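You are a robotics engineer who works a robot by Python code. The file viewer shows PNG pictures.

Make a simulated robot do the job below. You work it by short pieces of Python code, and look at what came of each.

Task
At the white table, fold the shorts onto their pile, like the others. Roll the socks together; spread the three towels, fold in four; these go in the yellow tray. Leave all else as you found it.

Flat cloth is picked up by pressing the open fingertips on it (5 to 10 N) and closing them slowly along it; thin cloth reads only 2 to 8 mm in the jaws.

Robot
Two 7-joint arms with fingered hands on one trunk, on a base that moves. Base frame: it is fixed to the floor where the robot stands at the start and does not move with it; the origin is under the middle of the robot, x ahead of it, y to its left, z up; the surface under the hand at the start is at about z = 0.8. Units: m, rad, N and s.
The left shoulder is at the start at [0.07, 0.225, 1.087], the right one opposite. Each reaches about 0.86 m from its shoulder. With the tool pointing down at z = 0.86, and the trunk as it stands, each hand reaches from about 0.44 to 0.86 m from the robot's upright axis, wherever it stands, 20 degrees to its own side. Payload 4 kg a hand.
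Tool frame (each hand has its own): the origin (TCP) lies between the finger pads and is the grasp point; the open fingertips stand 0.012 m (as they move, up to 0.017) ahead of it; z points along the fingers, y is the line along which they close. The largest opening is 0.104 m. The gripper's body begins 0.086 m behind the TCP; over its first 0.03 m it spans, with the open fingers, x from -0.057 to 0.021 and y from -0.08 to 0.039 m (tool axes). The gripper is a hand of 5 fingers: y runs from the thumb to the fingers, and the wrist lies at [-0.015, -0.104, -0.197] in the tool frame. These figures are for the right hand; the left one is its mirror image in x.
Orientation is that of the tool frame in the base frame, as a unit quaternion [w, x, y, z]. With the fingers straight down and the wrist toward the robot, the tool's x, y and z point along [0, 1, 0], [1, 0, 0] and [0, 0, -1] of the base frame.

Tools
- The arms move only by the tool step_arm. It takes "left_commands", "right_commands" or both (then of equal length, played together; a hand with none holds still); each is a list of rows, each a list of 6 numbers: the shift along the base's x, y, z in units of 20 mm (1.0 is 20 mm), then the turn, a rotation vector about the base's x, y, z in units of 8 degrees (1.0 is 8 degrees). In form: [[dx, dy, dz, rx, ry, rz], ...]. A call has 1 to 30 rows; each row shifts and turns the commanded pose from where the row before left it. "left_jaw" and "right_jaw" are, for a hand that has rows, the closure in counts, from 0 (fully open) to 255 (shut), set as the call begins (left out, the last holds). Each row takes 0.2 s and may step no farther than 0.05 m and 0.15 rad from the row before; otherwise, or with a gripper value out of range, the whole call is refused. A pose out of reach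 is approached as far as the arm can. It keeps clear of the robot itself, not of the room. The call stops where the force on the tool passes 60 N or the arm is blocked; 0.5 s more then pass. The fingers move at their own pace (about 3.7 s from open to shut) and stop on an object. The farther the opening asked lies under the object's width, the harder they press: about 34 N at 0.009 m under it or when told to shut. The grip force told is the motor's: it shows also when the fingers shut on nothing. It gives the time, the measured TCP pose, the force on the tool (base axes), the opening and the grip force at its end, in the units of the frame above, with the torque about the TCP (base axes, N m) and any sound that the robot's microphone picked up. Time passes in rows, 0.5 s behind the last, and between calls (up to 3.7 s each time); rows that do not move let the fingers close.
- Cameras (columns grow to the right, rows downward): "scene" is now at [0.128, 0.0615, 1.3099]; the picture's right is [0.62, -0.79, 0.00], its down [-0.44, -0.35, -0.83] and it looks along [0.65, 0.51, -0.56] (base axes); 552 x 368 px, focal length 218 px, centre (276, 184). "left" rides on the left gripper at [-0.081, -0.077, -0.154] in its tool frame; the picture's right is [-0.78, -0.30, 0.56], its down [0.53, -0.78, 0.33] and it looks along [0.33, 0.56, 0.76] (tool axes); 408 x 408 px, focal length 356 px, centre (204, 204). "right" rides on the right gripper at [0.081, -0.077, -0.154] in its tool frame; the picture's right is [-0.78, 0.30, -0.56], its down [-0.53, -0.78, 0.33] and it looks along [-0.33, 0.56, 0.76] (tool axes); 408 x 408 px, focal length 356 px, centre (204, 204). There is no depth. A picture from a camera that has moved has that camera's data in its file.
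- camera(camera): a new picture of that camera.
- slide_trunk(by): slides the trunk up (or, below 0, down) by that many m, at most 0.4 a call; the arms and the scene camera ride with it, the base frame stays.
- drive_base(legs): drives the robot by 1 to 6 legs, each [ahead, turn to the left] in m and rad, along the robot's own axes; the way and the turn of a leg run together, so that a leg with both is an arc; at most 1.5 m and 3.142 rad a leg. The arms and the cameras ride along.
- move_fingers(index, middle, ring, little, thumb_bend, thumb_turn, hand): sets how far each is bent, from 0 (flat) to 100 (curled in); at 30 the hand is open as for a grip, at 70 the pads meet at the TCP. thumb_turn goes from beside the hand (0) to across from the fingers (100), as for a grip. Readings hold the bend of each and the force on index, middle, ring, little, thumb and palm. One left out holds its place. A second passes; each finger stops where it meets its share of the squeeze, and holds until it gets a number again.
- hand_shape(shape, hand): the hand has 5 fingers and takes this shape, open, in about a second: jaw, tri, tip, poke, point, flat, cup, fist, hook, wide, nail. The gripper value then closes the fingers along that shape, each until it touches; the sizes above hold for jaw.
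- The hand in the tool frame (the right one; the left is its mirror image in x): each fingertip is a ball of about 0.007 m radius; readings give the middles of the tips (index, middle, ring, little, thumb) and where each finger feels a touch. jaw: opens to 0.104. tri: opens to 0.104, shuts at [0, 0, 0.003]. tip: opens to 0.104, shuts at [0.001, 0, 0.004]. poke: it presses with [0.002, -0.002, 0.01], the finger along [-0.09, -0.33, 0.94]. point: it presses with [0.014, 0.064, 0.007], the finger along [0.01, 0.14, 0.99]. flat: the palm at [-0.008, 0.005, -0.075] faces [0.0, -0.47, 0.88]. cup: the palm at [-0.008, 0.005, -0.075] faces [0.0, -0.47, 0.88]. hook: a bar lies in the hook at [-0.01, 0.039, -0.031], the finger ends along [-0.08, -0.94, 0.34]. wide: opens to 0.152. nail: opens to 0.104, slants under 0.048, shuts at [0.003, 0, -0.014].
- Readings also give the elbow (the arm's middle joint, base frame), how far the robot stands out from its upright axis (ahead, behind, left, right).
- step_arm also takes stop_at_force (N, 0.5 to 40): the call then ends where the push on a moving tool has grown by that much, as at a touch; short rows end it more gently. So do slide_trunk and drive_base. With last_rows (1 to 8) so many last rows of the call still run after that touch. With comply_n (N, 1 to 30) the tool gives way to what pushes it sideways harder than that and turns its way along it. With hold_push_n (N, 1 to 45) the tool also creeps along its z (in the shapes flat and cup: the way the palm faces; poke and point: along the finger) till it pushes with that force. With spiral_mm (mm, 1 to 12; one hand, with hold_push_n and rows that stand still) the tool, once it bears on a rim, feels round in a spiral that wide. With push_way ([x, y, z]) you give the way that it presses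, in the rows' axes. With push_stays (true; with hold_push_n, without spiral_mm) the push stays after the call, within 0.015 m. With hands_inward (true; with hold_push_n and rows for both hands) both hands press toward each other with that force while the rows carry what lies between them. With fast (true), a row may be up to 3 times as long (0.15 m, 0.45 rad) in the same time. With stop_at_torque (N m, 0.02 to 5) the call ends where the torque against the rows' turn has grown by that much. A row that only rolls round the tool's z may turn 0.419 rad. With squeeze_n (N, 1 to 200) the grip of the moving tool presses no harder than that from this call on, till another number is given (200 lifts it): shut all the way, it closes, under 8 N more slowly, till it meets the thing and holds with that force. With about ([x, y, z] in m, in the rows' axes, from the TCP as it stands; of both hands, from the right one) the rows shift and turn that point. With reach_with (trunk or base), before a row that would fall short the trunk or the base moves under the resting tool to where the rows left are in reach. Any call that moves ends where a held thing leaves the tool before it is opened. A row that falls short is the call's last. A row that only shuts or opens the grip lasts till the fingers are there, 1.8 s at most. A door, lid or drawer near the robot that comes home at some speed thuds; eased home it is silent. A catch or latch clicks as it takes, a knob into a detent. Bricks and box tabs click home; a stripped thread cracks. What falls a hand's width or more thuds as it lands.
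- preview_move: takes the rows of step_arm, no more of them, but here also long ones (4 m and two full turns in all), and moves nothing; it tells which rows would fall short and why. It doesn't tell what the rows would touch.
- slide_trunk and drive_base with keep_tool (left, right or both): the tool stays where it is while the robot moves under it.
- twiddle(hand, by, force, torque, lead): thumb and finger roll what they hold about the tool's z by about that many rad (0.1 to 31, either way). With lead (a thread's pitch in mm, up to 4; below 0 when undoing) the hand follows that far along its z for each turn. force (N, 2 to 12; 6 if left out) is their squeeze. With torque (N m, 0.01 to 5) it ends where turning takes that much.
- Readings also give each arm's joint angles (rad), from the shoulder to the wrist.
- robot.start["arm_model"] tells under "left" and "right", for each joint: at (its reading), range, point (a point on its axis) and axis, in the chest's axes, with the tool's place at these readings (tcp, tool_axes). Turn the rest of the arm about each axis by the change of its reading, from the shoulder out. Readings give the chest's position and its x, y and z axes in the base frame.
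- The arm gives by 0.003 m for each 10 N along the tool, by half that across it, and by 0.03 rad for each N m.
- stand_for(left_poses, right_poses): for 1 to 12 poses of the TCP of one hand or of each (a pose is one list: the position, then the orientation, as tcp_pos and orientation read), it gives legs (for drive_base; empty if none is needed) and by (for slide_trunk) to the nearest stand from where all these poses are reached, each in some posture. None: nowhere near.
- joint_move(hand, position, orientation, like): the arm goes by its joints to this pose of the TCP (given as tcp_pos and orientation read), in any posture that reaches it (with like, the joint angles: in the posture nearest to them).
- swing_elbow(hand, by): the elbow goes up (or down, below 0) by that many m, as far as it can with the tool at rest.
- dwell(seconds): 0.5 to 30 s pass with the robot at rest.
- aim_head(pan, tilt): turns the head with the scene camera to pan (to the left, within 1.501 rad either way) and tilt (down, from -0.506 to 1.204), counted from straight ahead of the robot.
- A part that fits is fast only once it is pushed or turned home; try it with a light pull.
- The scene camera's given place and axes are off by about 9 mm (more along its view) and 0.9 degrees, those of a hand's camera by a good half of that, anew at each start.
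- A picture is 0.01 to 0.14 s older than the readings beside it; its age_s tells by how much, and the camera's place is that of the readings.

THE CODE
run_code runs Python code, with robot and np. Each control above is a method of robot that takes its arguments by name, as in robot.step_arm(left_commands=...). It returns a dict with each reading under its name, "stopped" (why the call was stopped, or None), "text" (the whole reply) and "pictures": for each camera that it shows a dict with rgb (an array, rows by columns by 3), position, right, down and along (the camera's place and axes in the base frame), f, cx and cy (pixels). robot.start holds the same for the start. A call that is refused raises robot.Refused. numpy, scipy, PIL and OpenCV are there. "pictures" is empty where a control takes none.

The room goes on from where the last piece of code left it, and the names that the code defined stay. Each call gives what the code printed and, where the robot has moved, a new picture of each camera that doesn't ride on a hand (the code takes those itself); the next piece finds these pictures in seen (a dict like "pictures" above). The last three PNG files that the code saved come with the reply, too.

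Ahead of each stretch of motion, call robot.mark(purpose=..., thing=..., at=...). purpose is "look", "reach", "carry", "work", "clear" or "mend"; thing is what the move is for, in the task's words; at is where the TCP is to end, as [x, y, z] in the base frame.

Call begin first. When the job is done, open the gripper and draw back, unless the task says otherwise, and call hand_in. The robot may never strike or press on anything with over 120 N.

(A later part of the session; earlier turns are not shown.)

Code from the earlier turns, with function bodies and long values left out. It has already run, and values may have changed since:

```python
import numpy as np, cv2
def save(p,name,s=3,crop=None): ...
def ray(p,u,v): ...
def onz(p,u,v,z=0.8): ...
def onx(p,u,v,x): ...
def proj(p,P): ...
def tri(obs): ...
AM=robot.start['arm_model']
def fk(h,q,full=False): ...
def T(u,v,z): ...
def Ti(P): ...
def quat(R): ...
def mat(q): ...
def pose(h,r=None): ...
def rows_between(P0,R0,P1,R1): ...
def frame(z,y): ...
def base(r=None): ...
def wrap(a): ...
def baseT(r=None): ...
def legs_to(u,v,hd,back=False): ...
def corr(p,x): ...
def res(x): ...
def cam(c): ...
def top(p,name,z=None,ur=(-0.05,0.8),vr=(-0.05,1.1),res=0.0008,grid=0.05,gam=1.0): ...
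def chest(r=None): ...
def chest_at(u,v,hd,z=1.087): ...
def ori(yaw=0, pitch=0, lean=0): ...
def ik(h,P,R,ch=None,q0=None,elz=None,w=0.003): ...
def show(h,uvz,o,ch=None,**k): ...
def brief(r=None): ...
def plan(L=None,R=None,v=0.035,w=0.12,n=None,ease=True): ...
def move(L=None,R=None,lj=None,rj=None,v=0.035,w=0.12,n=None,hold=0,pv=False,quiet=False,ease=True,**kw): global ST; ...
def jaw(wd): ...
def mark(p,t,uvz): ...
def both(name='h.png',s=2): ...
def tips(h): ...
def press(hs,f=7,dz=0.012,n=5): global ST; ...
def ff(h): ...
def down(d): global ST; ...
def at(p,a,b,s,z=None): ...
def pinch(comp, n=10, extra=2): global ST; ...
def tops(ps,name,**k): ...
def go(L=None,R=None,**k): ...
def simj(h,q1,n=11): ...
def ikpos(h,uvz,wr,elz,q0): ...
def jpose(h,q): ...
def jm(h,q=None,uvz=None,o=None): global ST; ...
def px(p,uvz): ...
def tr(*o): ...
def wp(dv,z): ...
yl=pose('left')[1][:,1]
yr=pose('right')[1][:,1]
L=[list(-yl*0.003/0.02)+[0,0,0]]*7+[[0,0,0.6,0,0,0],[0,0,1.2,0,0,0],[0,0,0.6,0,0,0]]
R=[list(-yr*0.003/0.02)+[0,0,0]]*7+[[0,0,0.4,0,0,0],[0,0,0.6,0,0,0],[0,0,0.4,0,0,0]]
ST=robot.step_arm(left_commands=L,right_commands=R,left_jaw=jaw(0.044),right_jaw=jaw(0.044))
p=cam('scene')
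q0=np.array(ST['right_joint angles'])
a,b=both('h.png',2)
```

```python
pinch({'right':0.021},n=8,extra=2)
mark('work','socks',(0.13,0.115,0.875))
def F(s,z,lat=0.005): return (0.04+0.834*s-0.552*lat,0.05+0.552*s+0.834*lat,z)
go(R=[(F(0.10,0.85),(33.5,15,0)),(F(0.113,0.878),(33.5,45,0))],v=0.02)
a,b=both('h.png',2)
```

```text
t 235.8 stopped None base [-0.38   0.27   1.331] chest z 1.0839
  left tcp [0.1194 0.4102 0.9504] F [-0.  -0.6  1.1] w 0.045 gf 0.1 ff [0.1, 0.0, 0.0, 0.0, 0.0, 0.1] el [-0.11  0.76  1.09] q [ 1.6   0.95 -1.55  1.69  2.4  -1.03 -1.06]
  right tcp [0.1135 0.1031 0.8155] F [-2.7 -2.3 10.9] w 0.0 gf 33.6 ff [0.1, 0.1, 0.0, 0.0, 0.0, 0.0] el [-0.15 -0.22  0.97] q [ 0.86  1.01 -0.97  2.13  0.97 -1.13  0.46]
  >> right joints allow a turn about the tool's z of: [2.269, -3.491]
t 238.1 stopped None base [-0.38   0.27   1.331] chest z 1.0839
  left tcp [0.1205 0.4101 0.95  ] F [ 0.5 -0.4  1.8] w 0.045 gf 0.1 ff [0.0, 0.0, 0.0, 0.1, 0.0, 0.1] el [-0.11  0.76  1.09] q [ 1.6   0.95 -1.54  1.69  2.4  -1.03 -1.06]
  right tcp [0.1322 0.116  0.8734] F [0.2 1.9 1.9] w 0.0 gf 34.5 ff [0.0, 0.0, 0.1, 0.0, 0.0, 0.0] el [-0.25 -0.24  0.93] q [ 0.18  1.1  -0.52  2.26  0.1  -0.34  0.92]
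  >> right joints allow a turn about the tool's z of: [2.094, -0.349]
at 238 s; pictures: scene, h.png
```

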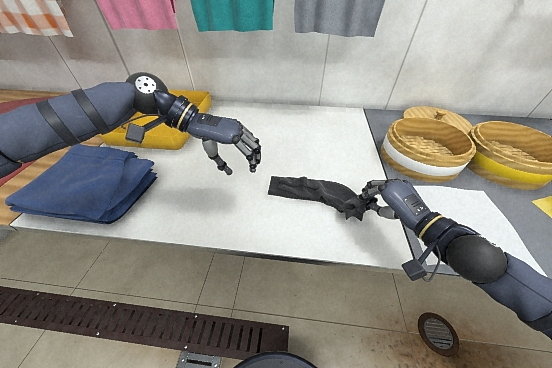

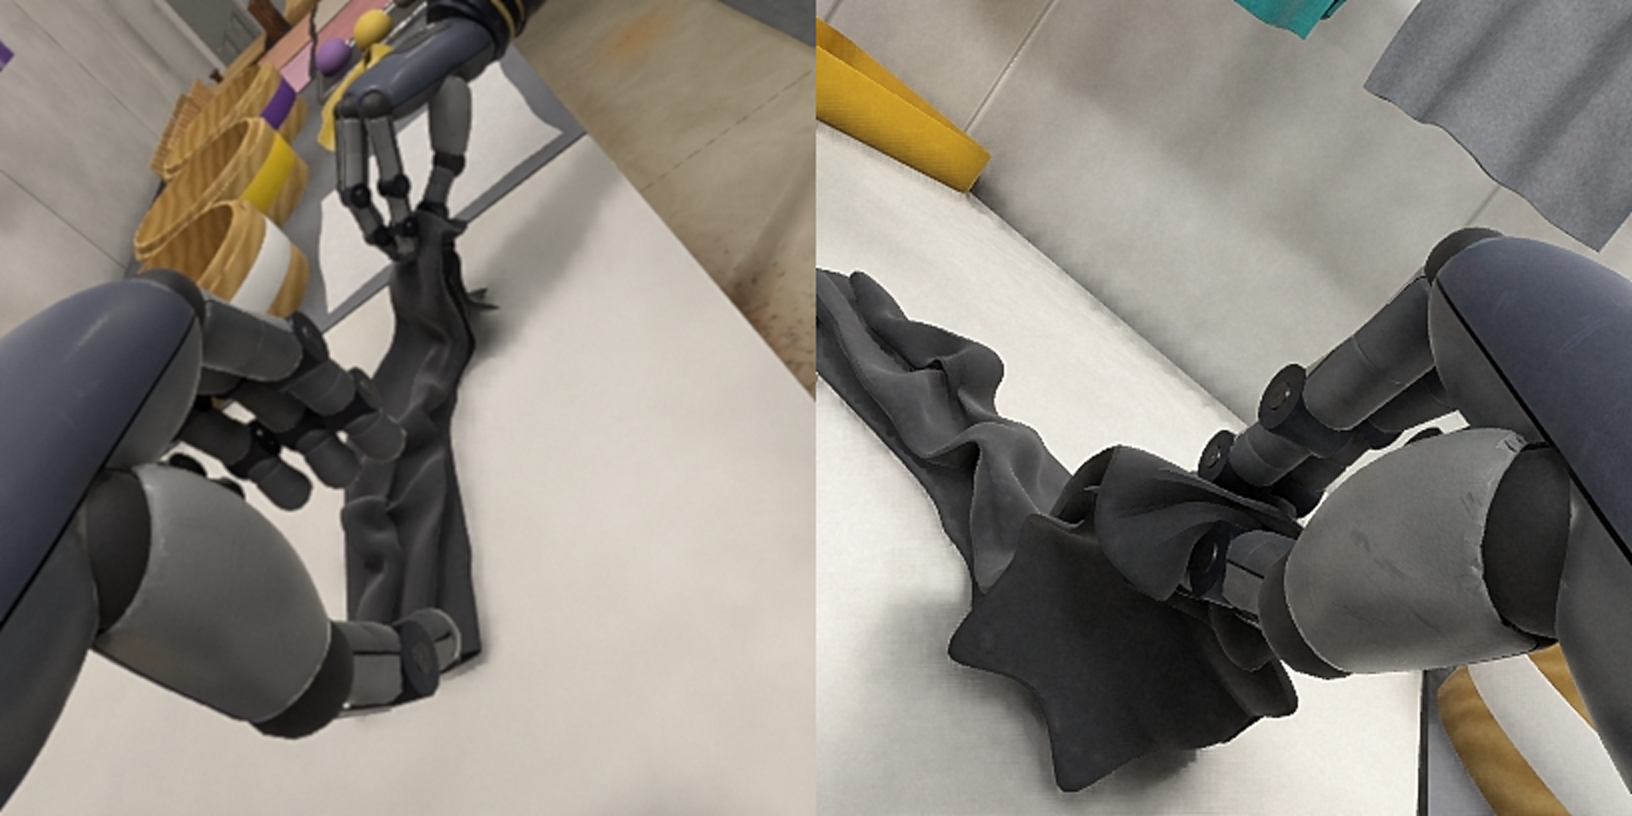

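```python
print(tr((a,497,308,2),(b,950-816,650,2)),tr((a,487,288,2),(b,1070-816,790,2)))
p=cam('scene'); save(p,'s.png',8,(300,150,430,250)); save(a,'a.png',6,(160,70,290,230))
```

```text
(array([0.112, 0.147, 0.811]), np.float64(1.2)) (array([0.117, 0.105, 0.804]), np.float64(4.3))
at 238 s; pictures: s.png, a.png
```

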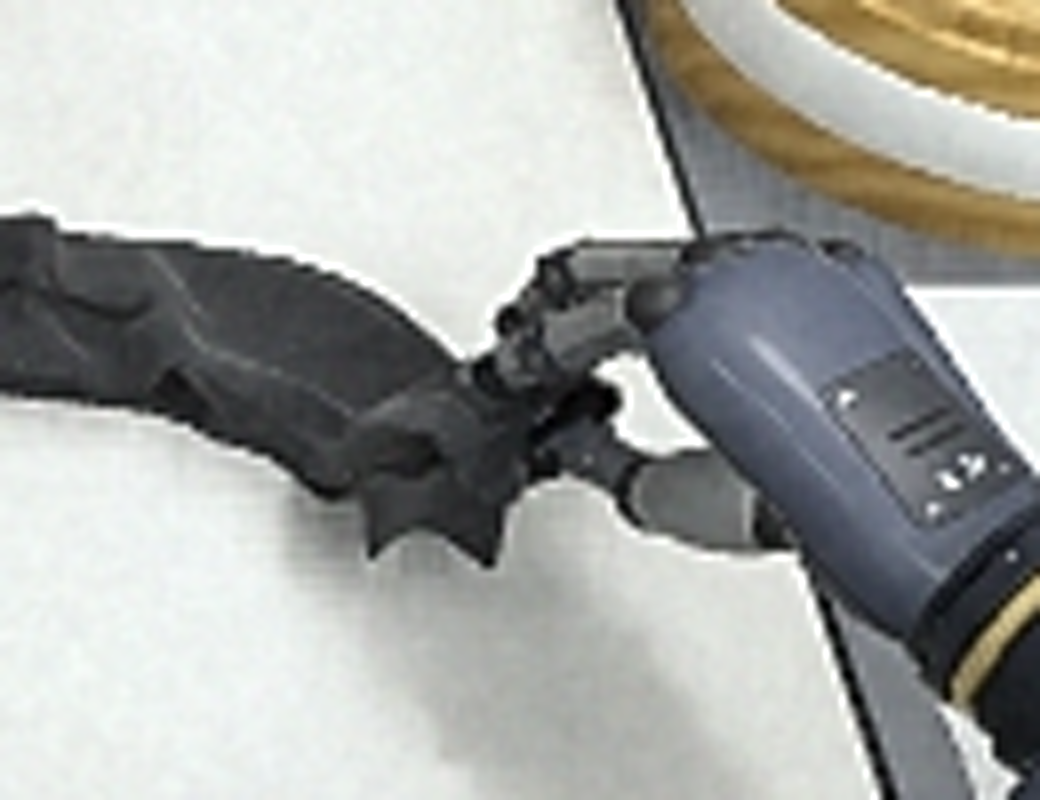

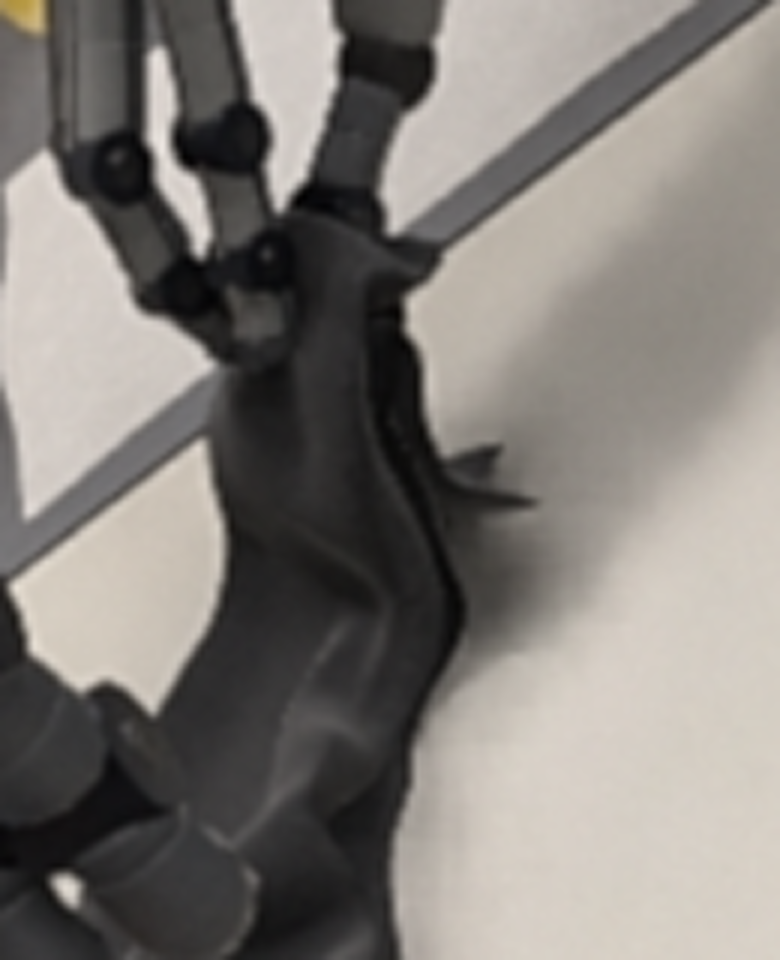

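```python
mark('work','socks',F(0.045,0.826))
go(R=[(F(0.105,0.880),(33.5,48,0)),(F(0.078,0.866),(33.5,50,0)),(F(0.056,0.846),(33.5,50,0)),(F(0.045,0.826),(33.5,50,0))],v=0.012)
a,b=both('h.png',2)
```

```text
t 240.7 stopped None base [-0.38   0.27   1.331] chest z 1.0839
  left tcp [0.1204 0.41   0.95  ] F [ 0.2 -0.5  1.8] w 0.045 gf 0.0 ff [0.0, 0.0, 0.0, 0.0, 0.0, 0.1] el [-0.11  0.76  1.09] q [ 1.6   0.95 -1.55  1.69  2.4  -1.03 -1.06]
  right tcp [0.0748 0.0792 0.8252] F [-0.7  4.9  1.2] w 0.0 gf 34.0 ff [0.0, 0.0, 0.0, 0.0, 0.0, 0.0] el [-0.36 -0.22  0.9 ] q [-0.43  0.94 -0.09  2.25 -0.15 -0.03  0.92]
  >> right joints allow a turn about the tool's z of: [1.745, -4.363]
at 241 s; pictures: scene, h.png
```

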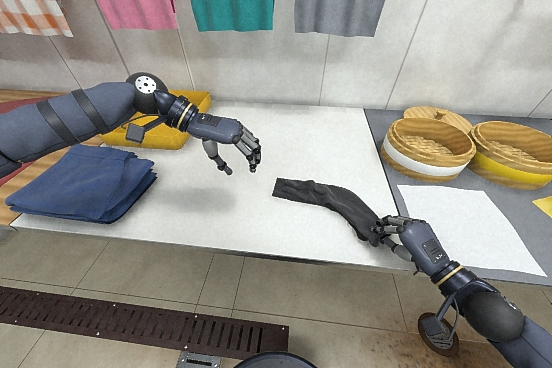

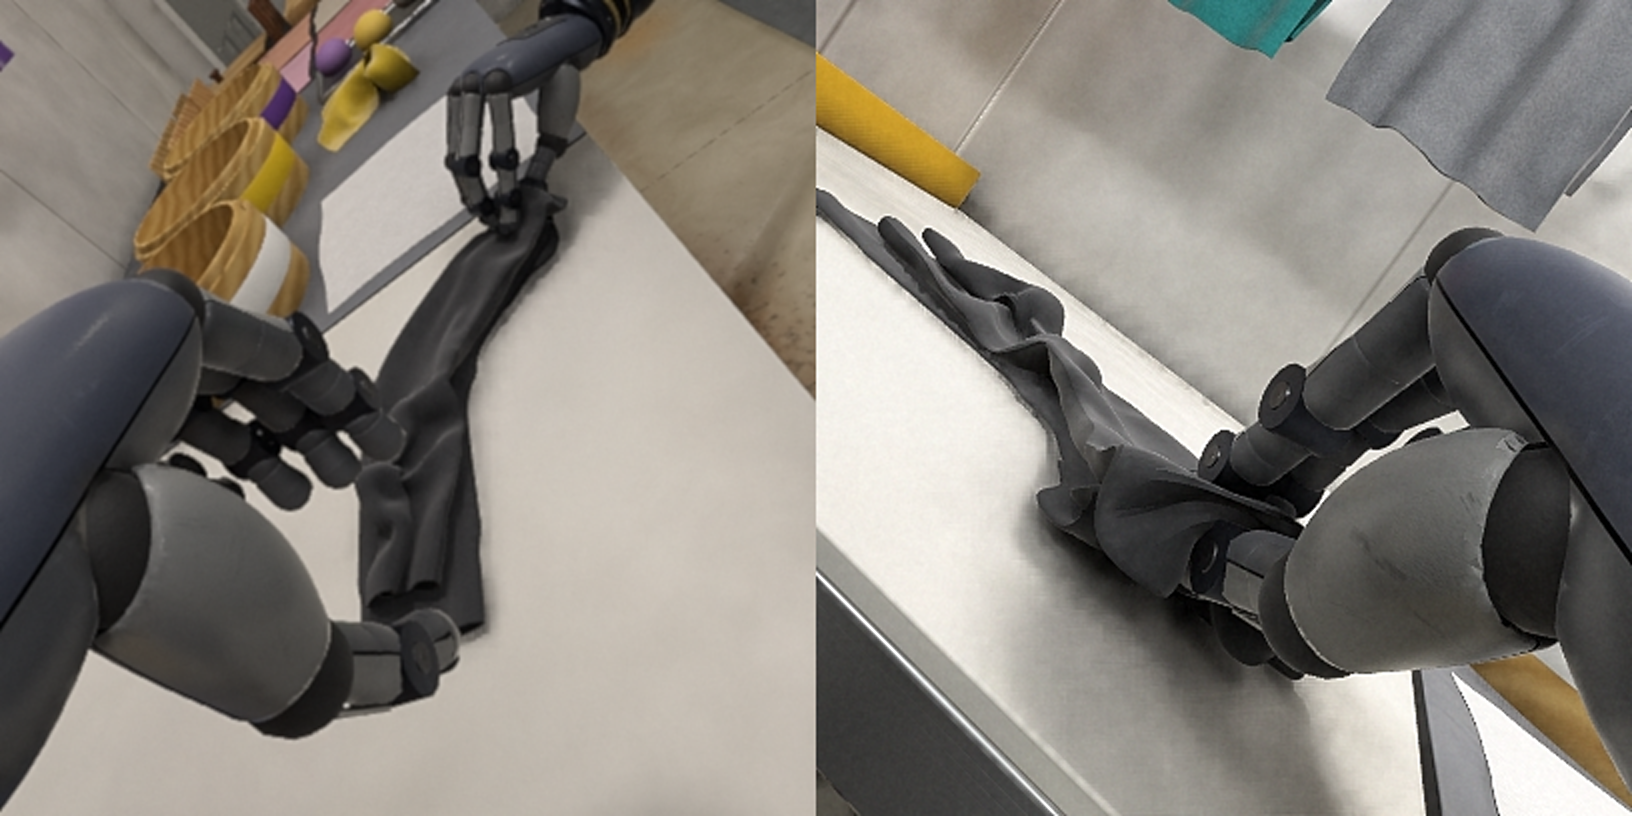

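```python
mark('reach','socks',F(0.11,0.87))
go(R=[(F(0.043,0.832),None)],rj=jaw(0.03),n=4,quiet=True)
go(R=[(F(0.022,0.843),(33.5,47,0)),(F(0.035,0.872),(33.5,32,0)),(F(0.10,0.875),(33.5,0,0))],rj=jaw(0.04),v=0.025)
a,b=both('h.png',2); p=cam('scene')
tops([p,a,b],'t.png',z=0.812,ur=(-0.02,0.3),vr=(-0.02,0.38),res=0.0007,gam=0.6)
```

```text
t 244.3 stopped None base [-0.38   0.27   1.331] chest z 1.0843
  left tcp [0.1209 0.4103 0.9497] F [-0.1 -0.4  1.7] w 0.045 gf 0.0 ff [0.0, 0.0, 0.1, 0.1, 0.1, 0.0] el [-0.11  0.76  1.09] q [ 1.6   0.95 -1.54  1.69  2.39 -1.03 -1.06]
  right tcp [0.1209 0.1105 0.8749] F [-2.6  0.5  0.3] w 0.0403 gf 0.0 ff [0.1, 0.0, 0.0, 0.1, 0.0, 0.0] el [-0.12 -0.2   0.95] q [ 0.86  0.89 -0.74  2.13  1.06 -1.38  0.4 ]
  >> right joints allow a turn about the tool's z of: [2.793, -3.491]
at 244 s; pictures: scene, h.png, t.png
```

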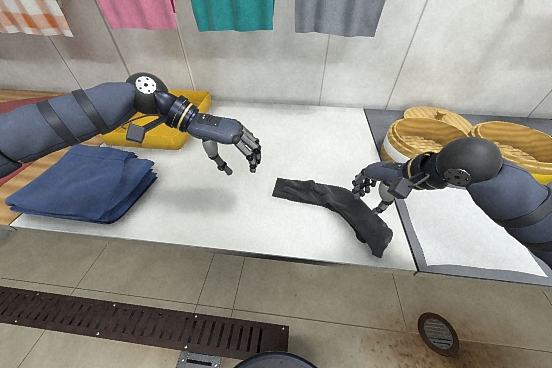

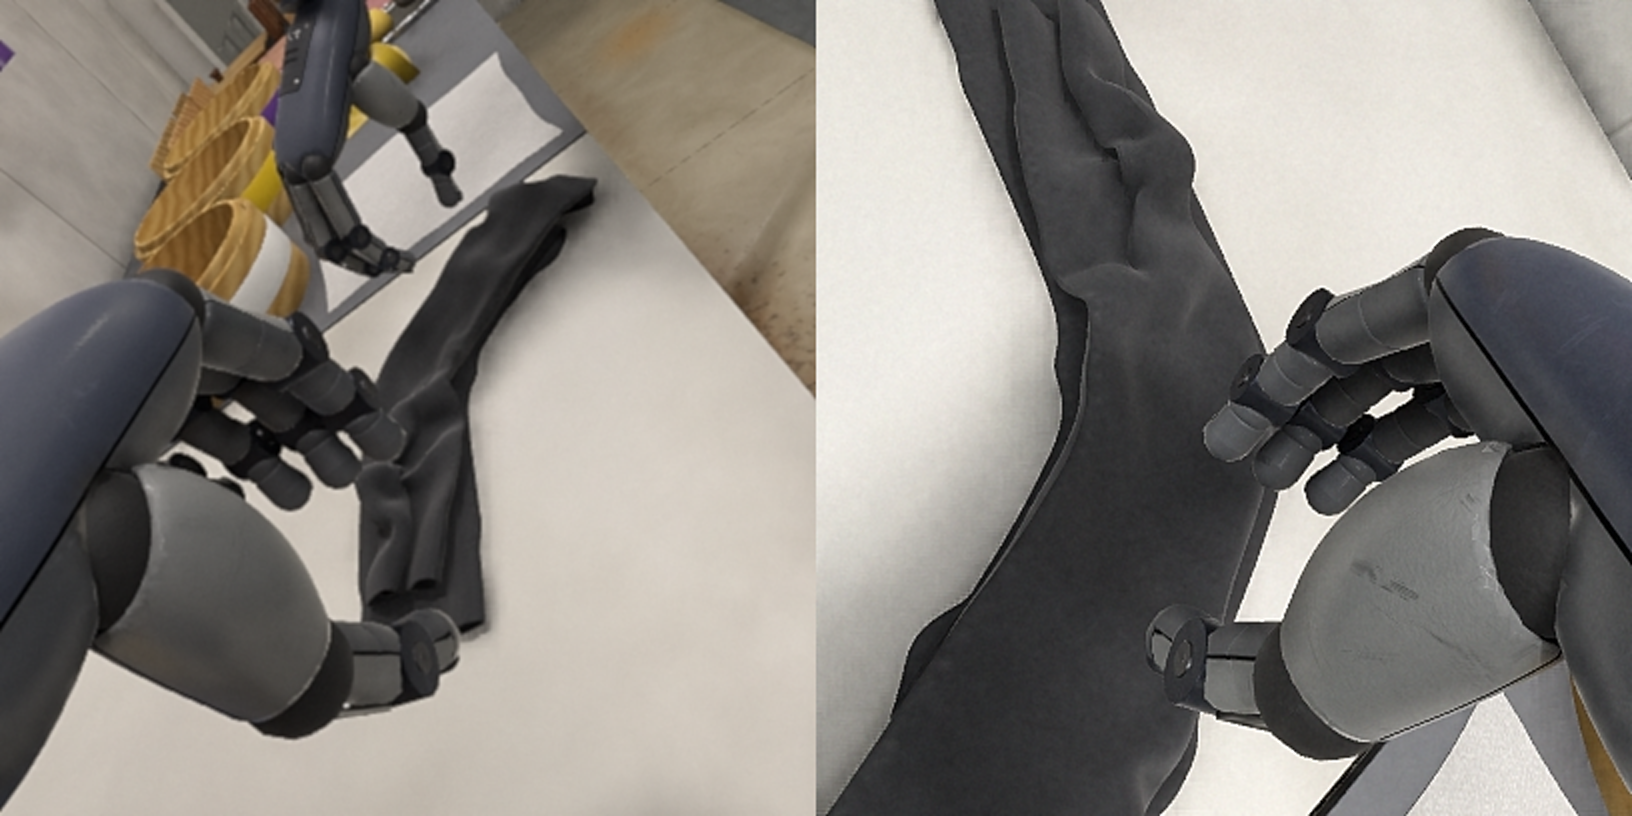

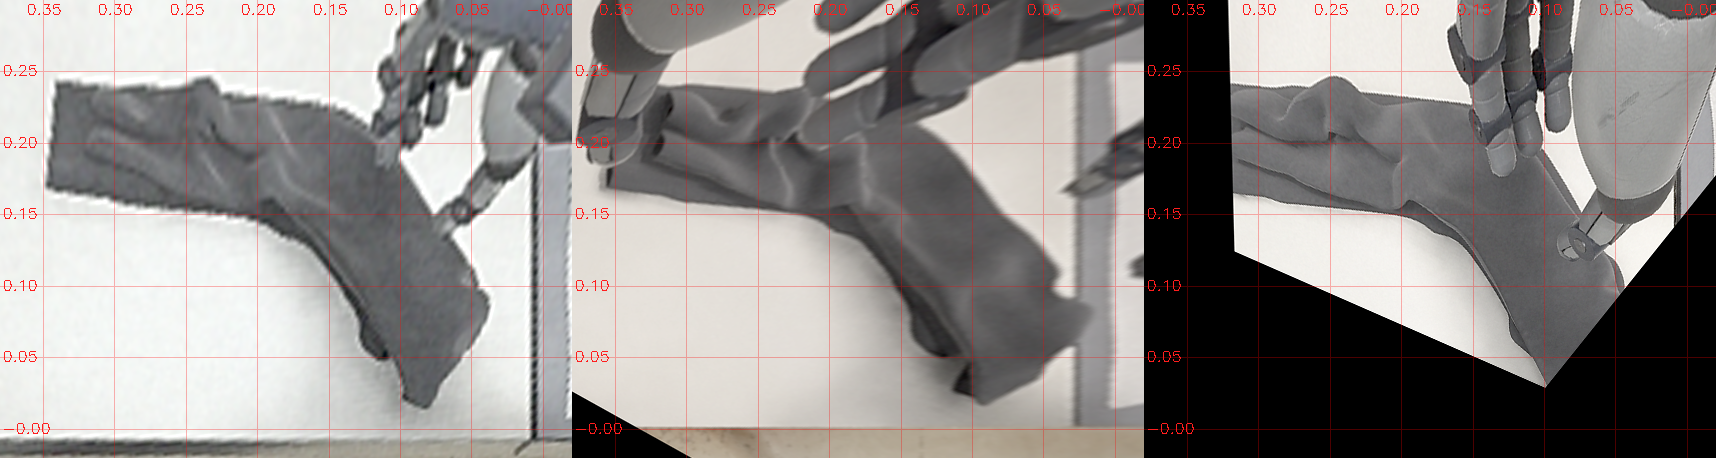

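```python
mark('work','socks',F(0.088,0.812))
go(R=[(F(0.089,0.84),None),(F(0.088,0.826),None)],v=0.025,quiet=True)
down({'right':ST['right_tcp_pos'][2]-0.8115})
pinch({'right':0.016},n=7,extra=2)
go(R=[(F(0.115,0.85),(33.5,12,0)),(F(0.135,0.898),(33.5,42,0))],v=0.02)
a,b=both('h.png',2)
```

```text
right z 0.8164 ff [0.  0.1 0.  0.1 0.  0. ] F [-1.7, -0.9, 11.4]
t 248.6 stopped None base [-0.38   0.27   1.331] chest z 1.0843
  left tcp [0.1197 0.4099 0.9504] F [-0.6  0.   1.5] w 0.045 gf 0.0 ff [0.0, 0.1, 0.0, 0.1, 0.0, 0.1] el [-0.11  0.76  1.09] q [ 1.6   0.95 -1.54  1.69  2.4  -1.03 -1.06]
  right tcp [0.124  0.1114 0.8161] F [-2.9 -3.3 11.3] w 0.0034 gf 33.6 ff [0.0, 0.0, 0.0, 0.0, 0.0, 0.0] el [-0.14 -0.19  0.93] q [ 0.74  0.89 -0.79  2.09  0.94 -1.26  0.38]
  >> right joints allow a turn about the tool's z of: [2.269, -3.491]
t 251.3 stopped None base [-0.38   0.27   1.331] chest z 1.0843
  left tcp [0.1205 0.4099 0.95  ] F [-0.9  0.1  1.9] w 0.045 gf 0.0 ff [0.1, 0.1, 0.1, 0.0, 0.0, 0.0] el [-0.11  0.76  1.09] q [ 1.6   0.95 -1.54  1.69  2.4  -1.03 -1.06]
  right tcp [0.1498 0.1281 0.8938] F [ 1.6 -0.1  4.1] w 0.0 gf 34.4 ff [0.0, 0.0, 0.0, 0.0, 0.0, 0.0] el [-0.23 -0.22  0.9 ] q [ 0.28  0.98 -0.48  2.25  0.48 -0.52  0.55]
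  >> right joints allow a turn about the tool's z of: [1.745, -0.349]
at 251 s; pictures: scene, h.png
```

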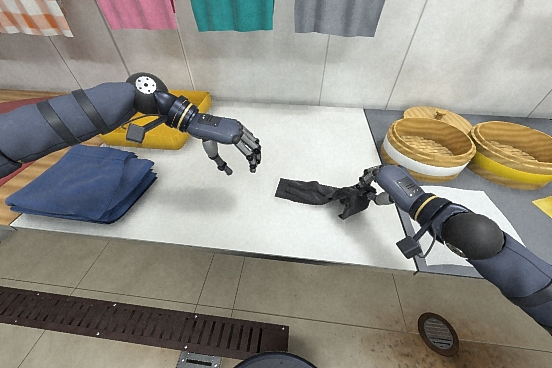

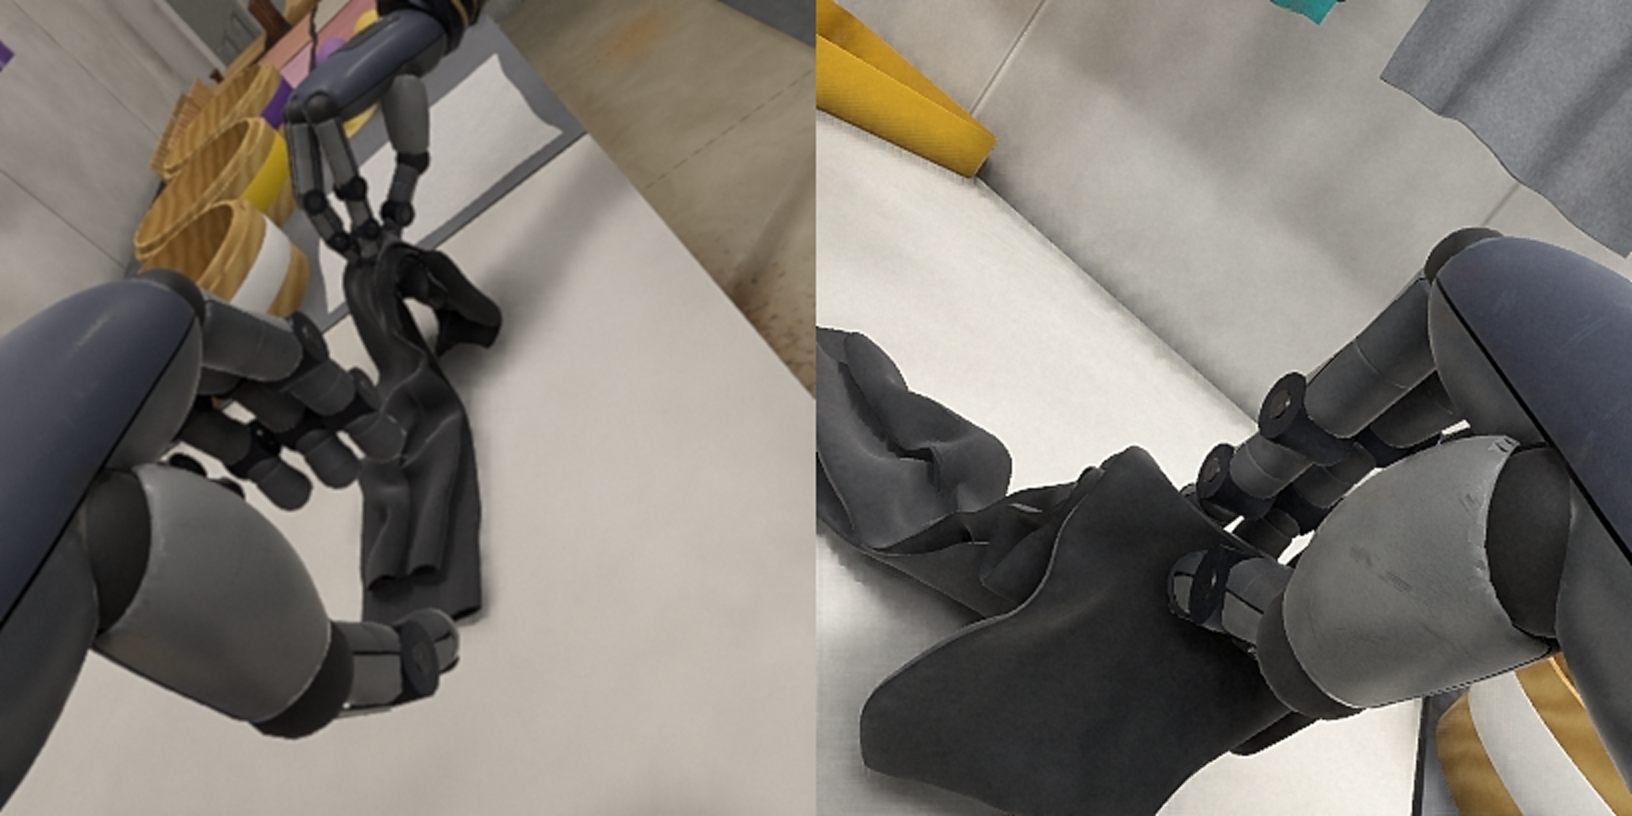

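```python
p=cam('scene'); save(p,'s.png',8,(290,150,420,250)); save(a,'a.png',6,(150,80,290,230))
print(tr((a,497,325,2),(b,865-816,735,2)), tr((a,490,347,2),(b,865-816,760,2)))
```

```text
(array([0.117, 0.157, 0.808]), np.float64(1.6)) (array([0.129, 0.157, 0.794]), np.float64(3.8))
at 251 s; pictures: s.png, a.png
```

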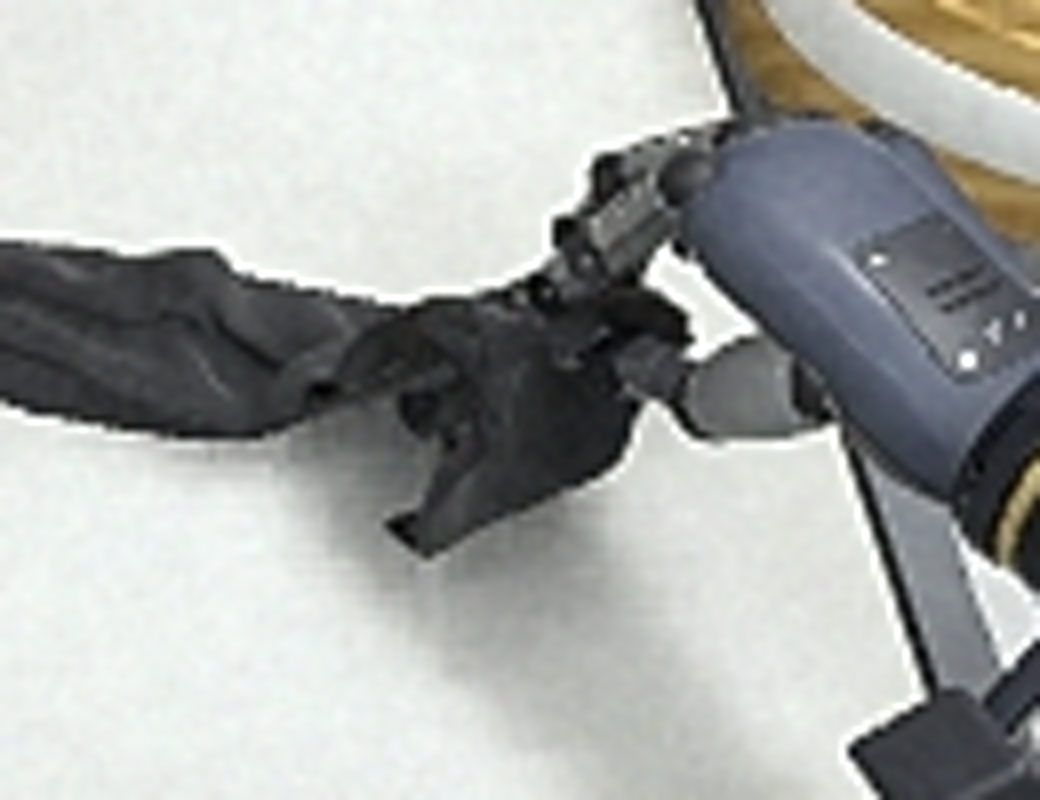

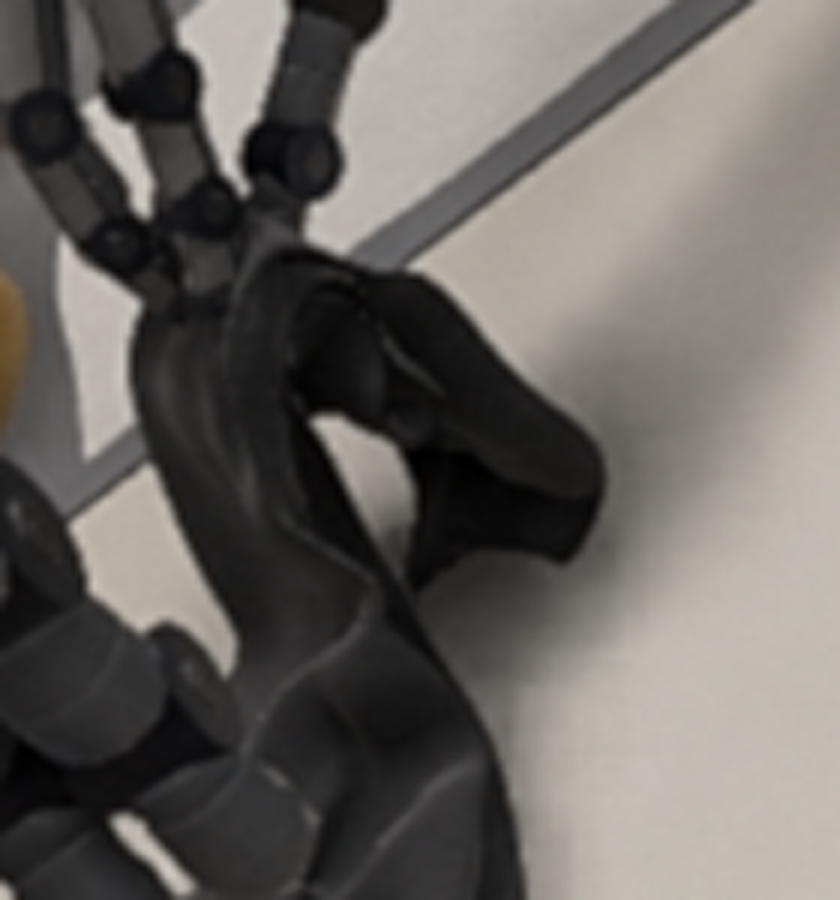

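```python
mark('work','socks',F(0.055,0.83))
go(R=[(F(0.105,0.886),(33.5,47,0)),(F(0.074,0.862),(33.5,48,0)),(F(0.055,0.829),(33.5,48,0))],v=0.014)
a,b=both('h0.png',2)
go(R=[(F(0.053,0.835),None)],rj=jaw(0.03),n=4,quiet=True)
mark('reach','socks',F(0.12,0.88))
go(R=[(F(0.032,0.848),(33.5,45,0)),(F(0.045,0.88),(33.5,30,0)),(F(0.11,0.885),(36,0,0))],rj=jaw(0.045),v=0.025)
a,b=both('h.png',2); p=cam('scene')
tops([p,a,b],'t.png',z=0.815,ur=(-0.02,0.3),vr=(-0.02,0.38),res=0.0007,gam=0.6)
```

```text
t 253.6 stopped None base [-0.38   0.27   1.331] chest z 1.0843
  left tcp [0.1204 0.4099 0.9501] F [-0.8 -0.1  1.6] w 0.045 gf 0.1 ff [0.0, 0.1, 0.0, 0.1, 0.0, 0.0] el [-0.11  0.76  1.09] q [ 1.6   0.95 -1.54  1.69  2.4  -1.03 -1.06]
  right tcp [0.0829 0.0844 0.8291] F [2.1 2.1 4.1] w 0.0 gf 34.4 ff [0.1, 0.0, 0.0, 0.0, 0.1, 0.0] el [-0.35 -0.22  0.9 ] q [-0.36  0.95 -0.12  2.26  0.23 -0.11  0.56]
  >> right joints allow a turn about the tool's z of: [1.222, -4.363]
t 258.9 stopped None base [-0.38   0.27   1.331] chest z 1.0841
  left tcp [0.1203 0.4096 0.9502] F [-0.3  0.4  0.8] w 0.045 gf 0.0 ff [0.0, 0.0, 0.1, 0.0, 0.0, 0.0] el [-0.11  0.76  1.09] q [ 1.6   0.95 -1.54  1.69  2.4  -1.03 -1.06]
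  right tcp [0.1279 0.1149 0.8854] F [-2.  -2.1  2.3] w 0.044 gf 0.1 ff [0.0, 0.0, 0.1, 0.0, 0.0, 0.0] el [-0.11 -0.18  0.95] q [ 0.87  0.84 -0.7   2.09  1.08 -1.42  0.34]
  >> right joints allow a turn about the tool's z of: [2.443, -3.316]
at 259 s; pictures: scene, h0.png, h.png, t.png
```

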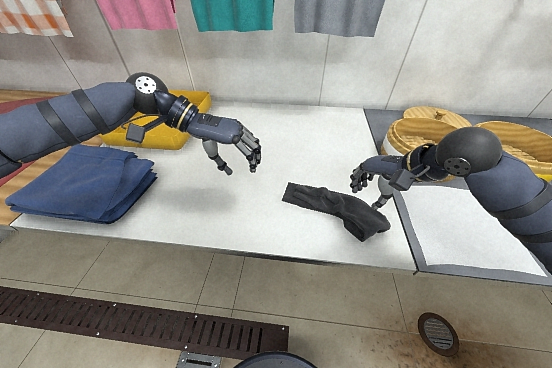

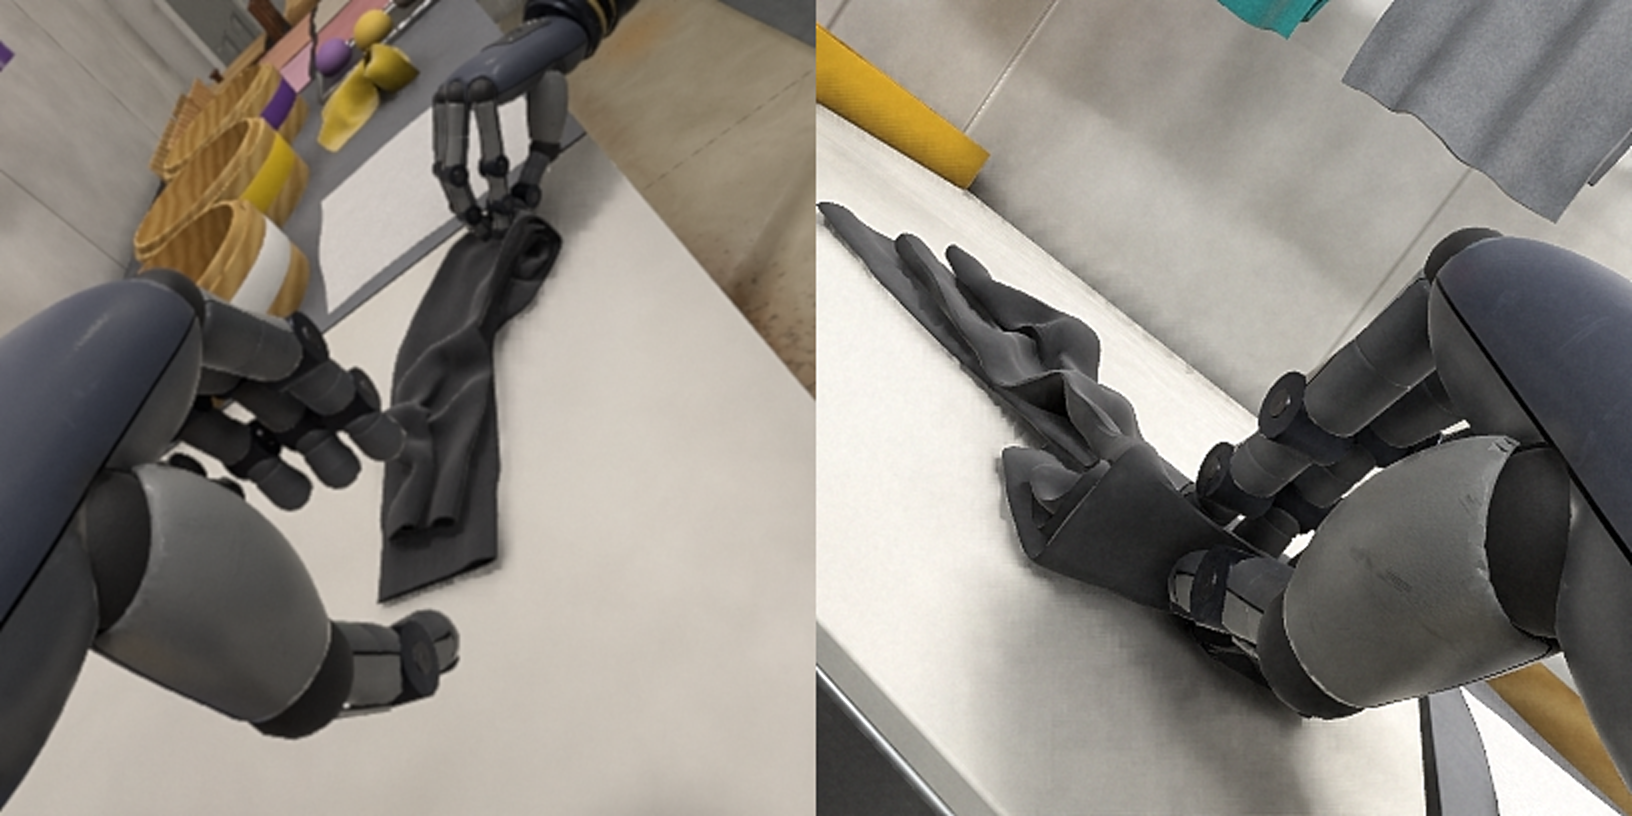

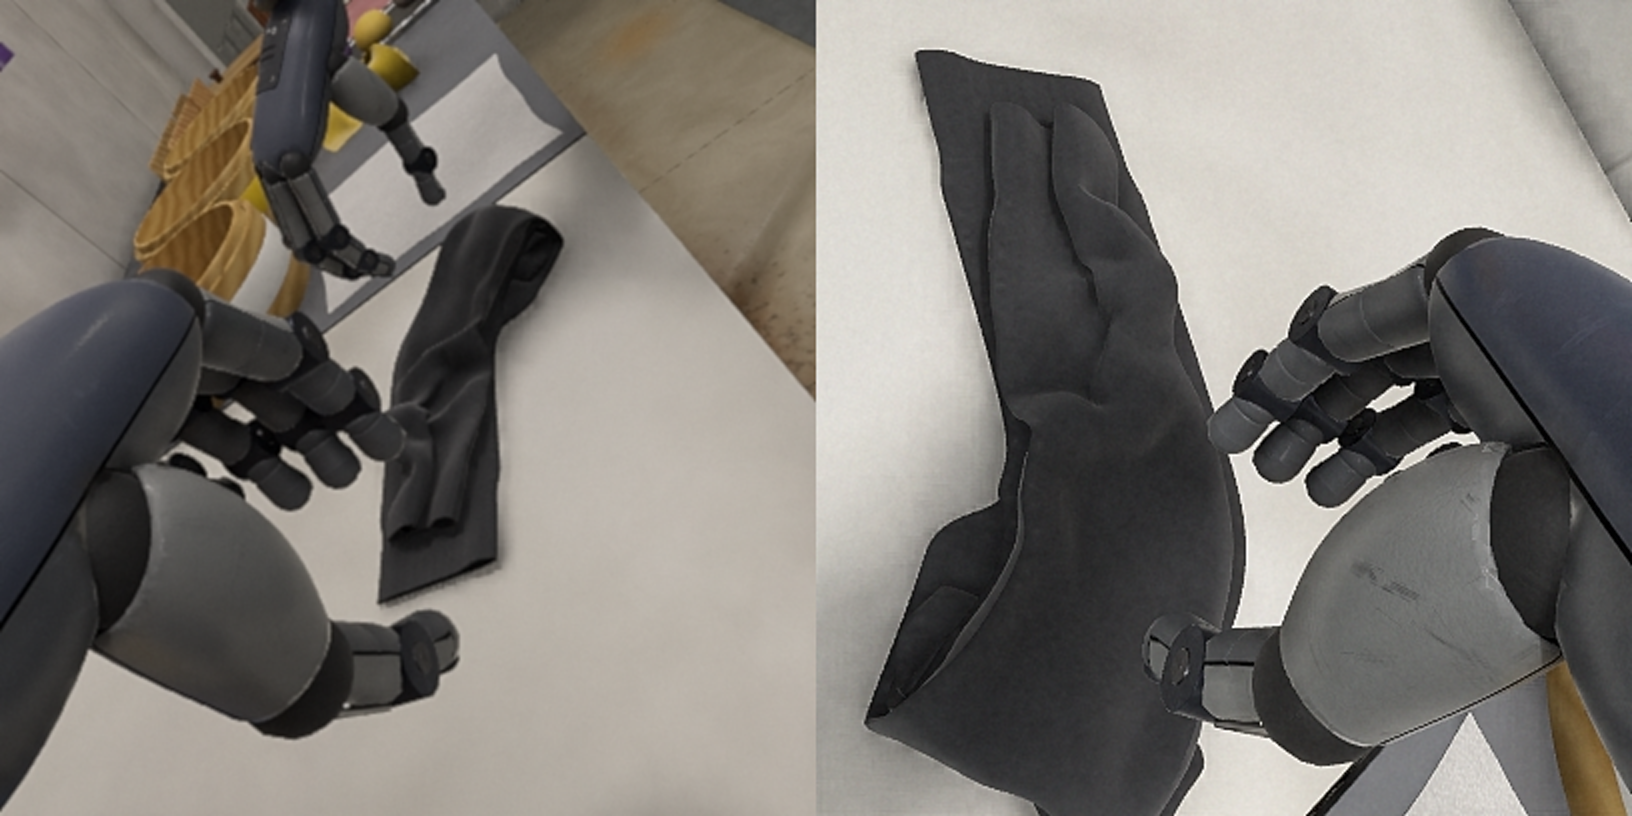

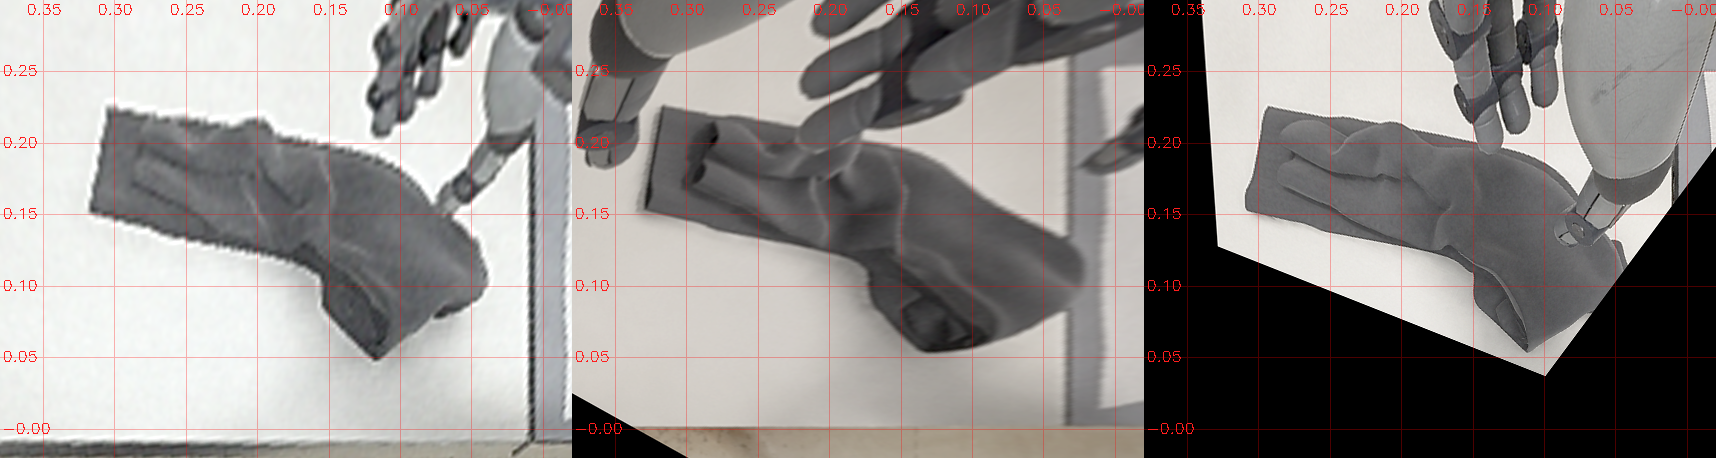

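```python
mark('work','socks',(0.138,0.131,0.812))
go(R=[((0.137,0.130,0.85),(55,0,0)),((0.138,0.131,0.828),(55,0,0))],v=0.025,quiet=True)
down({'right':ST['right_tcp_pos'][2]-0.8115})
a,b=both('h0.png',2)
pinch({'right':0.018},n=7,extra=2)
def G(s,z,o=(0.138,0.131),yaw=66): return (o[0]+s*np.cos(np.radians(yaw)),o[1]+s*np.sin(np.radians(yaw)),z)
go(R=[(G(0.03,0.85),(56,12,0)),(G(0.05,0.90),(58,42,0))],v=0.02)
a,b=both('h.png',2); p=cam('scene'); save(p,'s.png',8,(280,140,410,240))
```

```text
right z 0.8161 ff [0.  0.1 0.1 0.  0.  0. ] F [-3.5, -1.9, 9.9]
t 263.7 stopped None base [-0.38   0.27   1.331] chest z 1.0841
  left tcp [0.1197 0.4103 0.9504] F [-0.1 -0.1  0.9] w 0.045 gf 0.1 ff [0.0, 0.0, 0.0, 0.0, 0.1, 0.0] el [-0.11  0.76  1.09] q [ 1.6   0.95 -1.54  1.69  2.4  -1.03 -1.06]
  right tcp [0.1497 0.1469 0.8165] F [-2.7 -2.3 13.5] w 0.0019 gf 22.5 ff [0.0, 0.0, 0.0, 0.0, 0.0, 0.0] el [-0.11 -0.16  0.92] q [ 0.81  0.74 -0.78  1.87  1.16 -1.26 -0.11]
  >> right joints allow a turn about the tool's z of: [2.793, -2.967]
t 266.5 stopped None base [-0.38   0.27   1.331] chest z 1.0841
  left tcp [0.1204 0.41   0.9503] F [-1.1 -0.8  0.5] w 0.045 gf 0.1 ff [0.0, 0.0, 0.0, 0.0, 0.0, 0.0] el [-0.11  0.76  1.09] q [ 1.6   0.95 -1.54  1.69  2.4  -1.03 -1.06]
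  right tcp [0.1579 0.1758 0.8956] F [ 0.7 -0.2  2.1] w 0.0 gf 33.8 ff [0.1, 0.1, 0.0, 0.0, 0.1, 0.0] el [-0.18 -0.18  0.88] q [ 0.44  0.8  -0.46  1.98  1.57 -0.64 -0.58]
  >> right joints allow a turn about the tool's z of: [2.094, -2.967]
at 269 s; pictures: scene, h0.png, h.png, s.png
```

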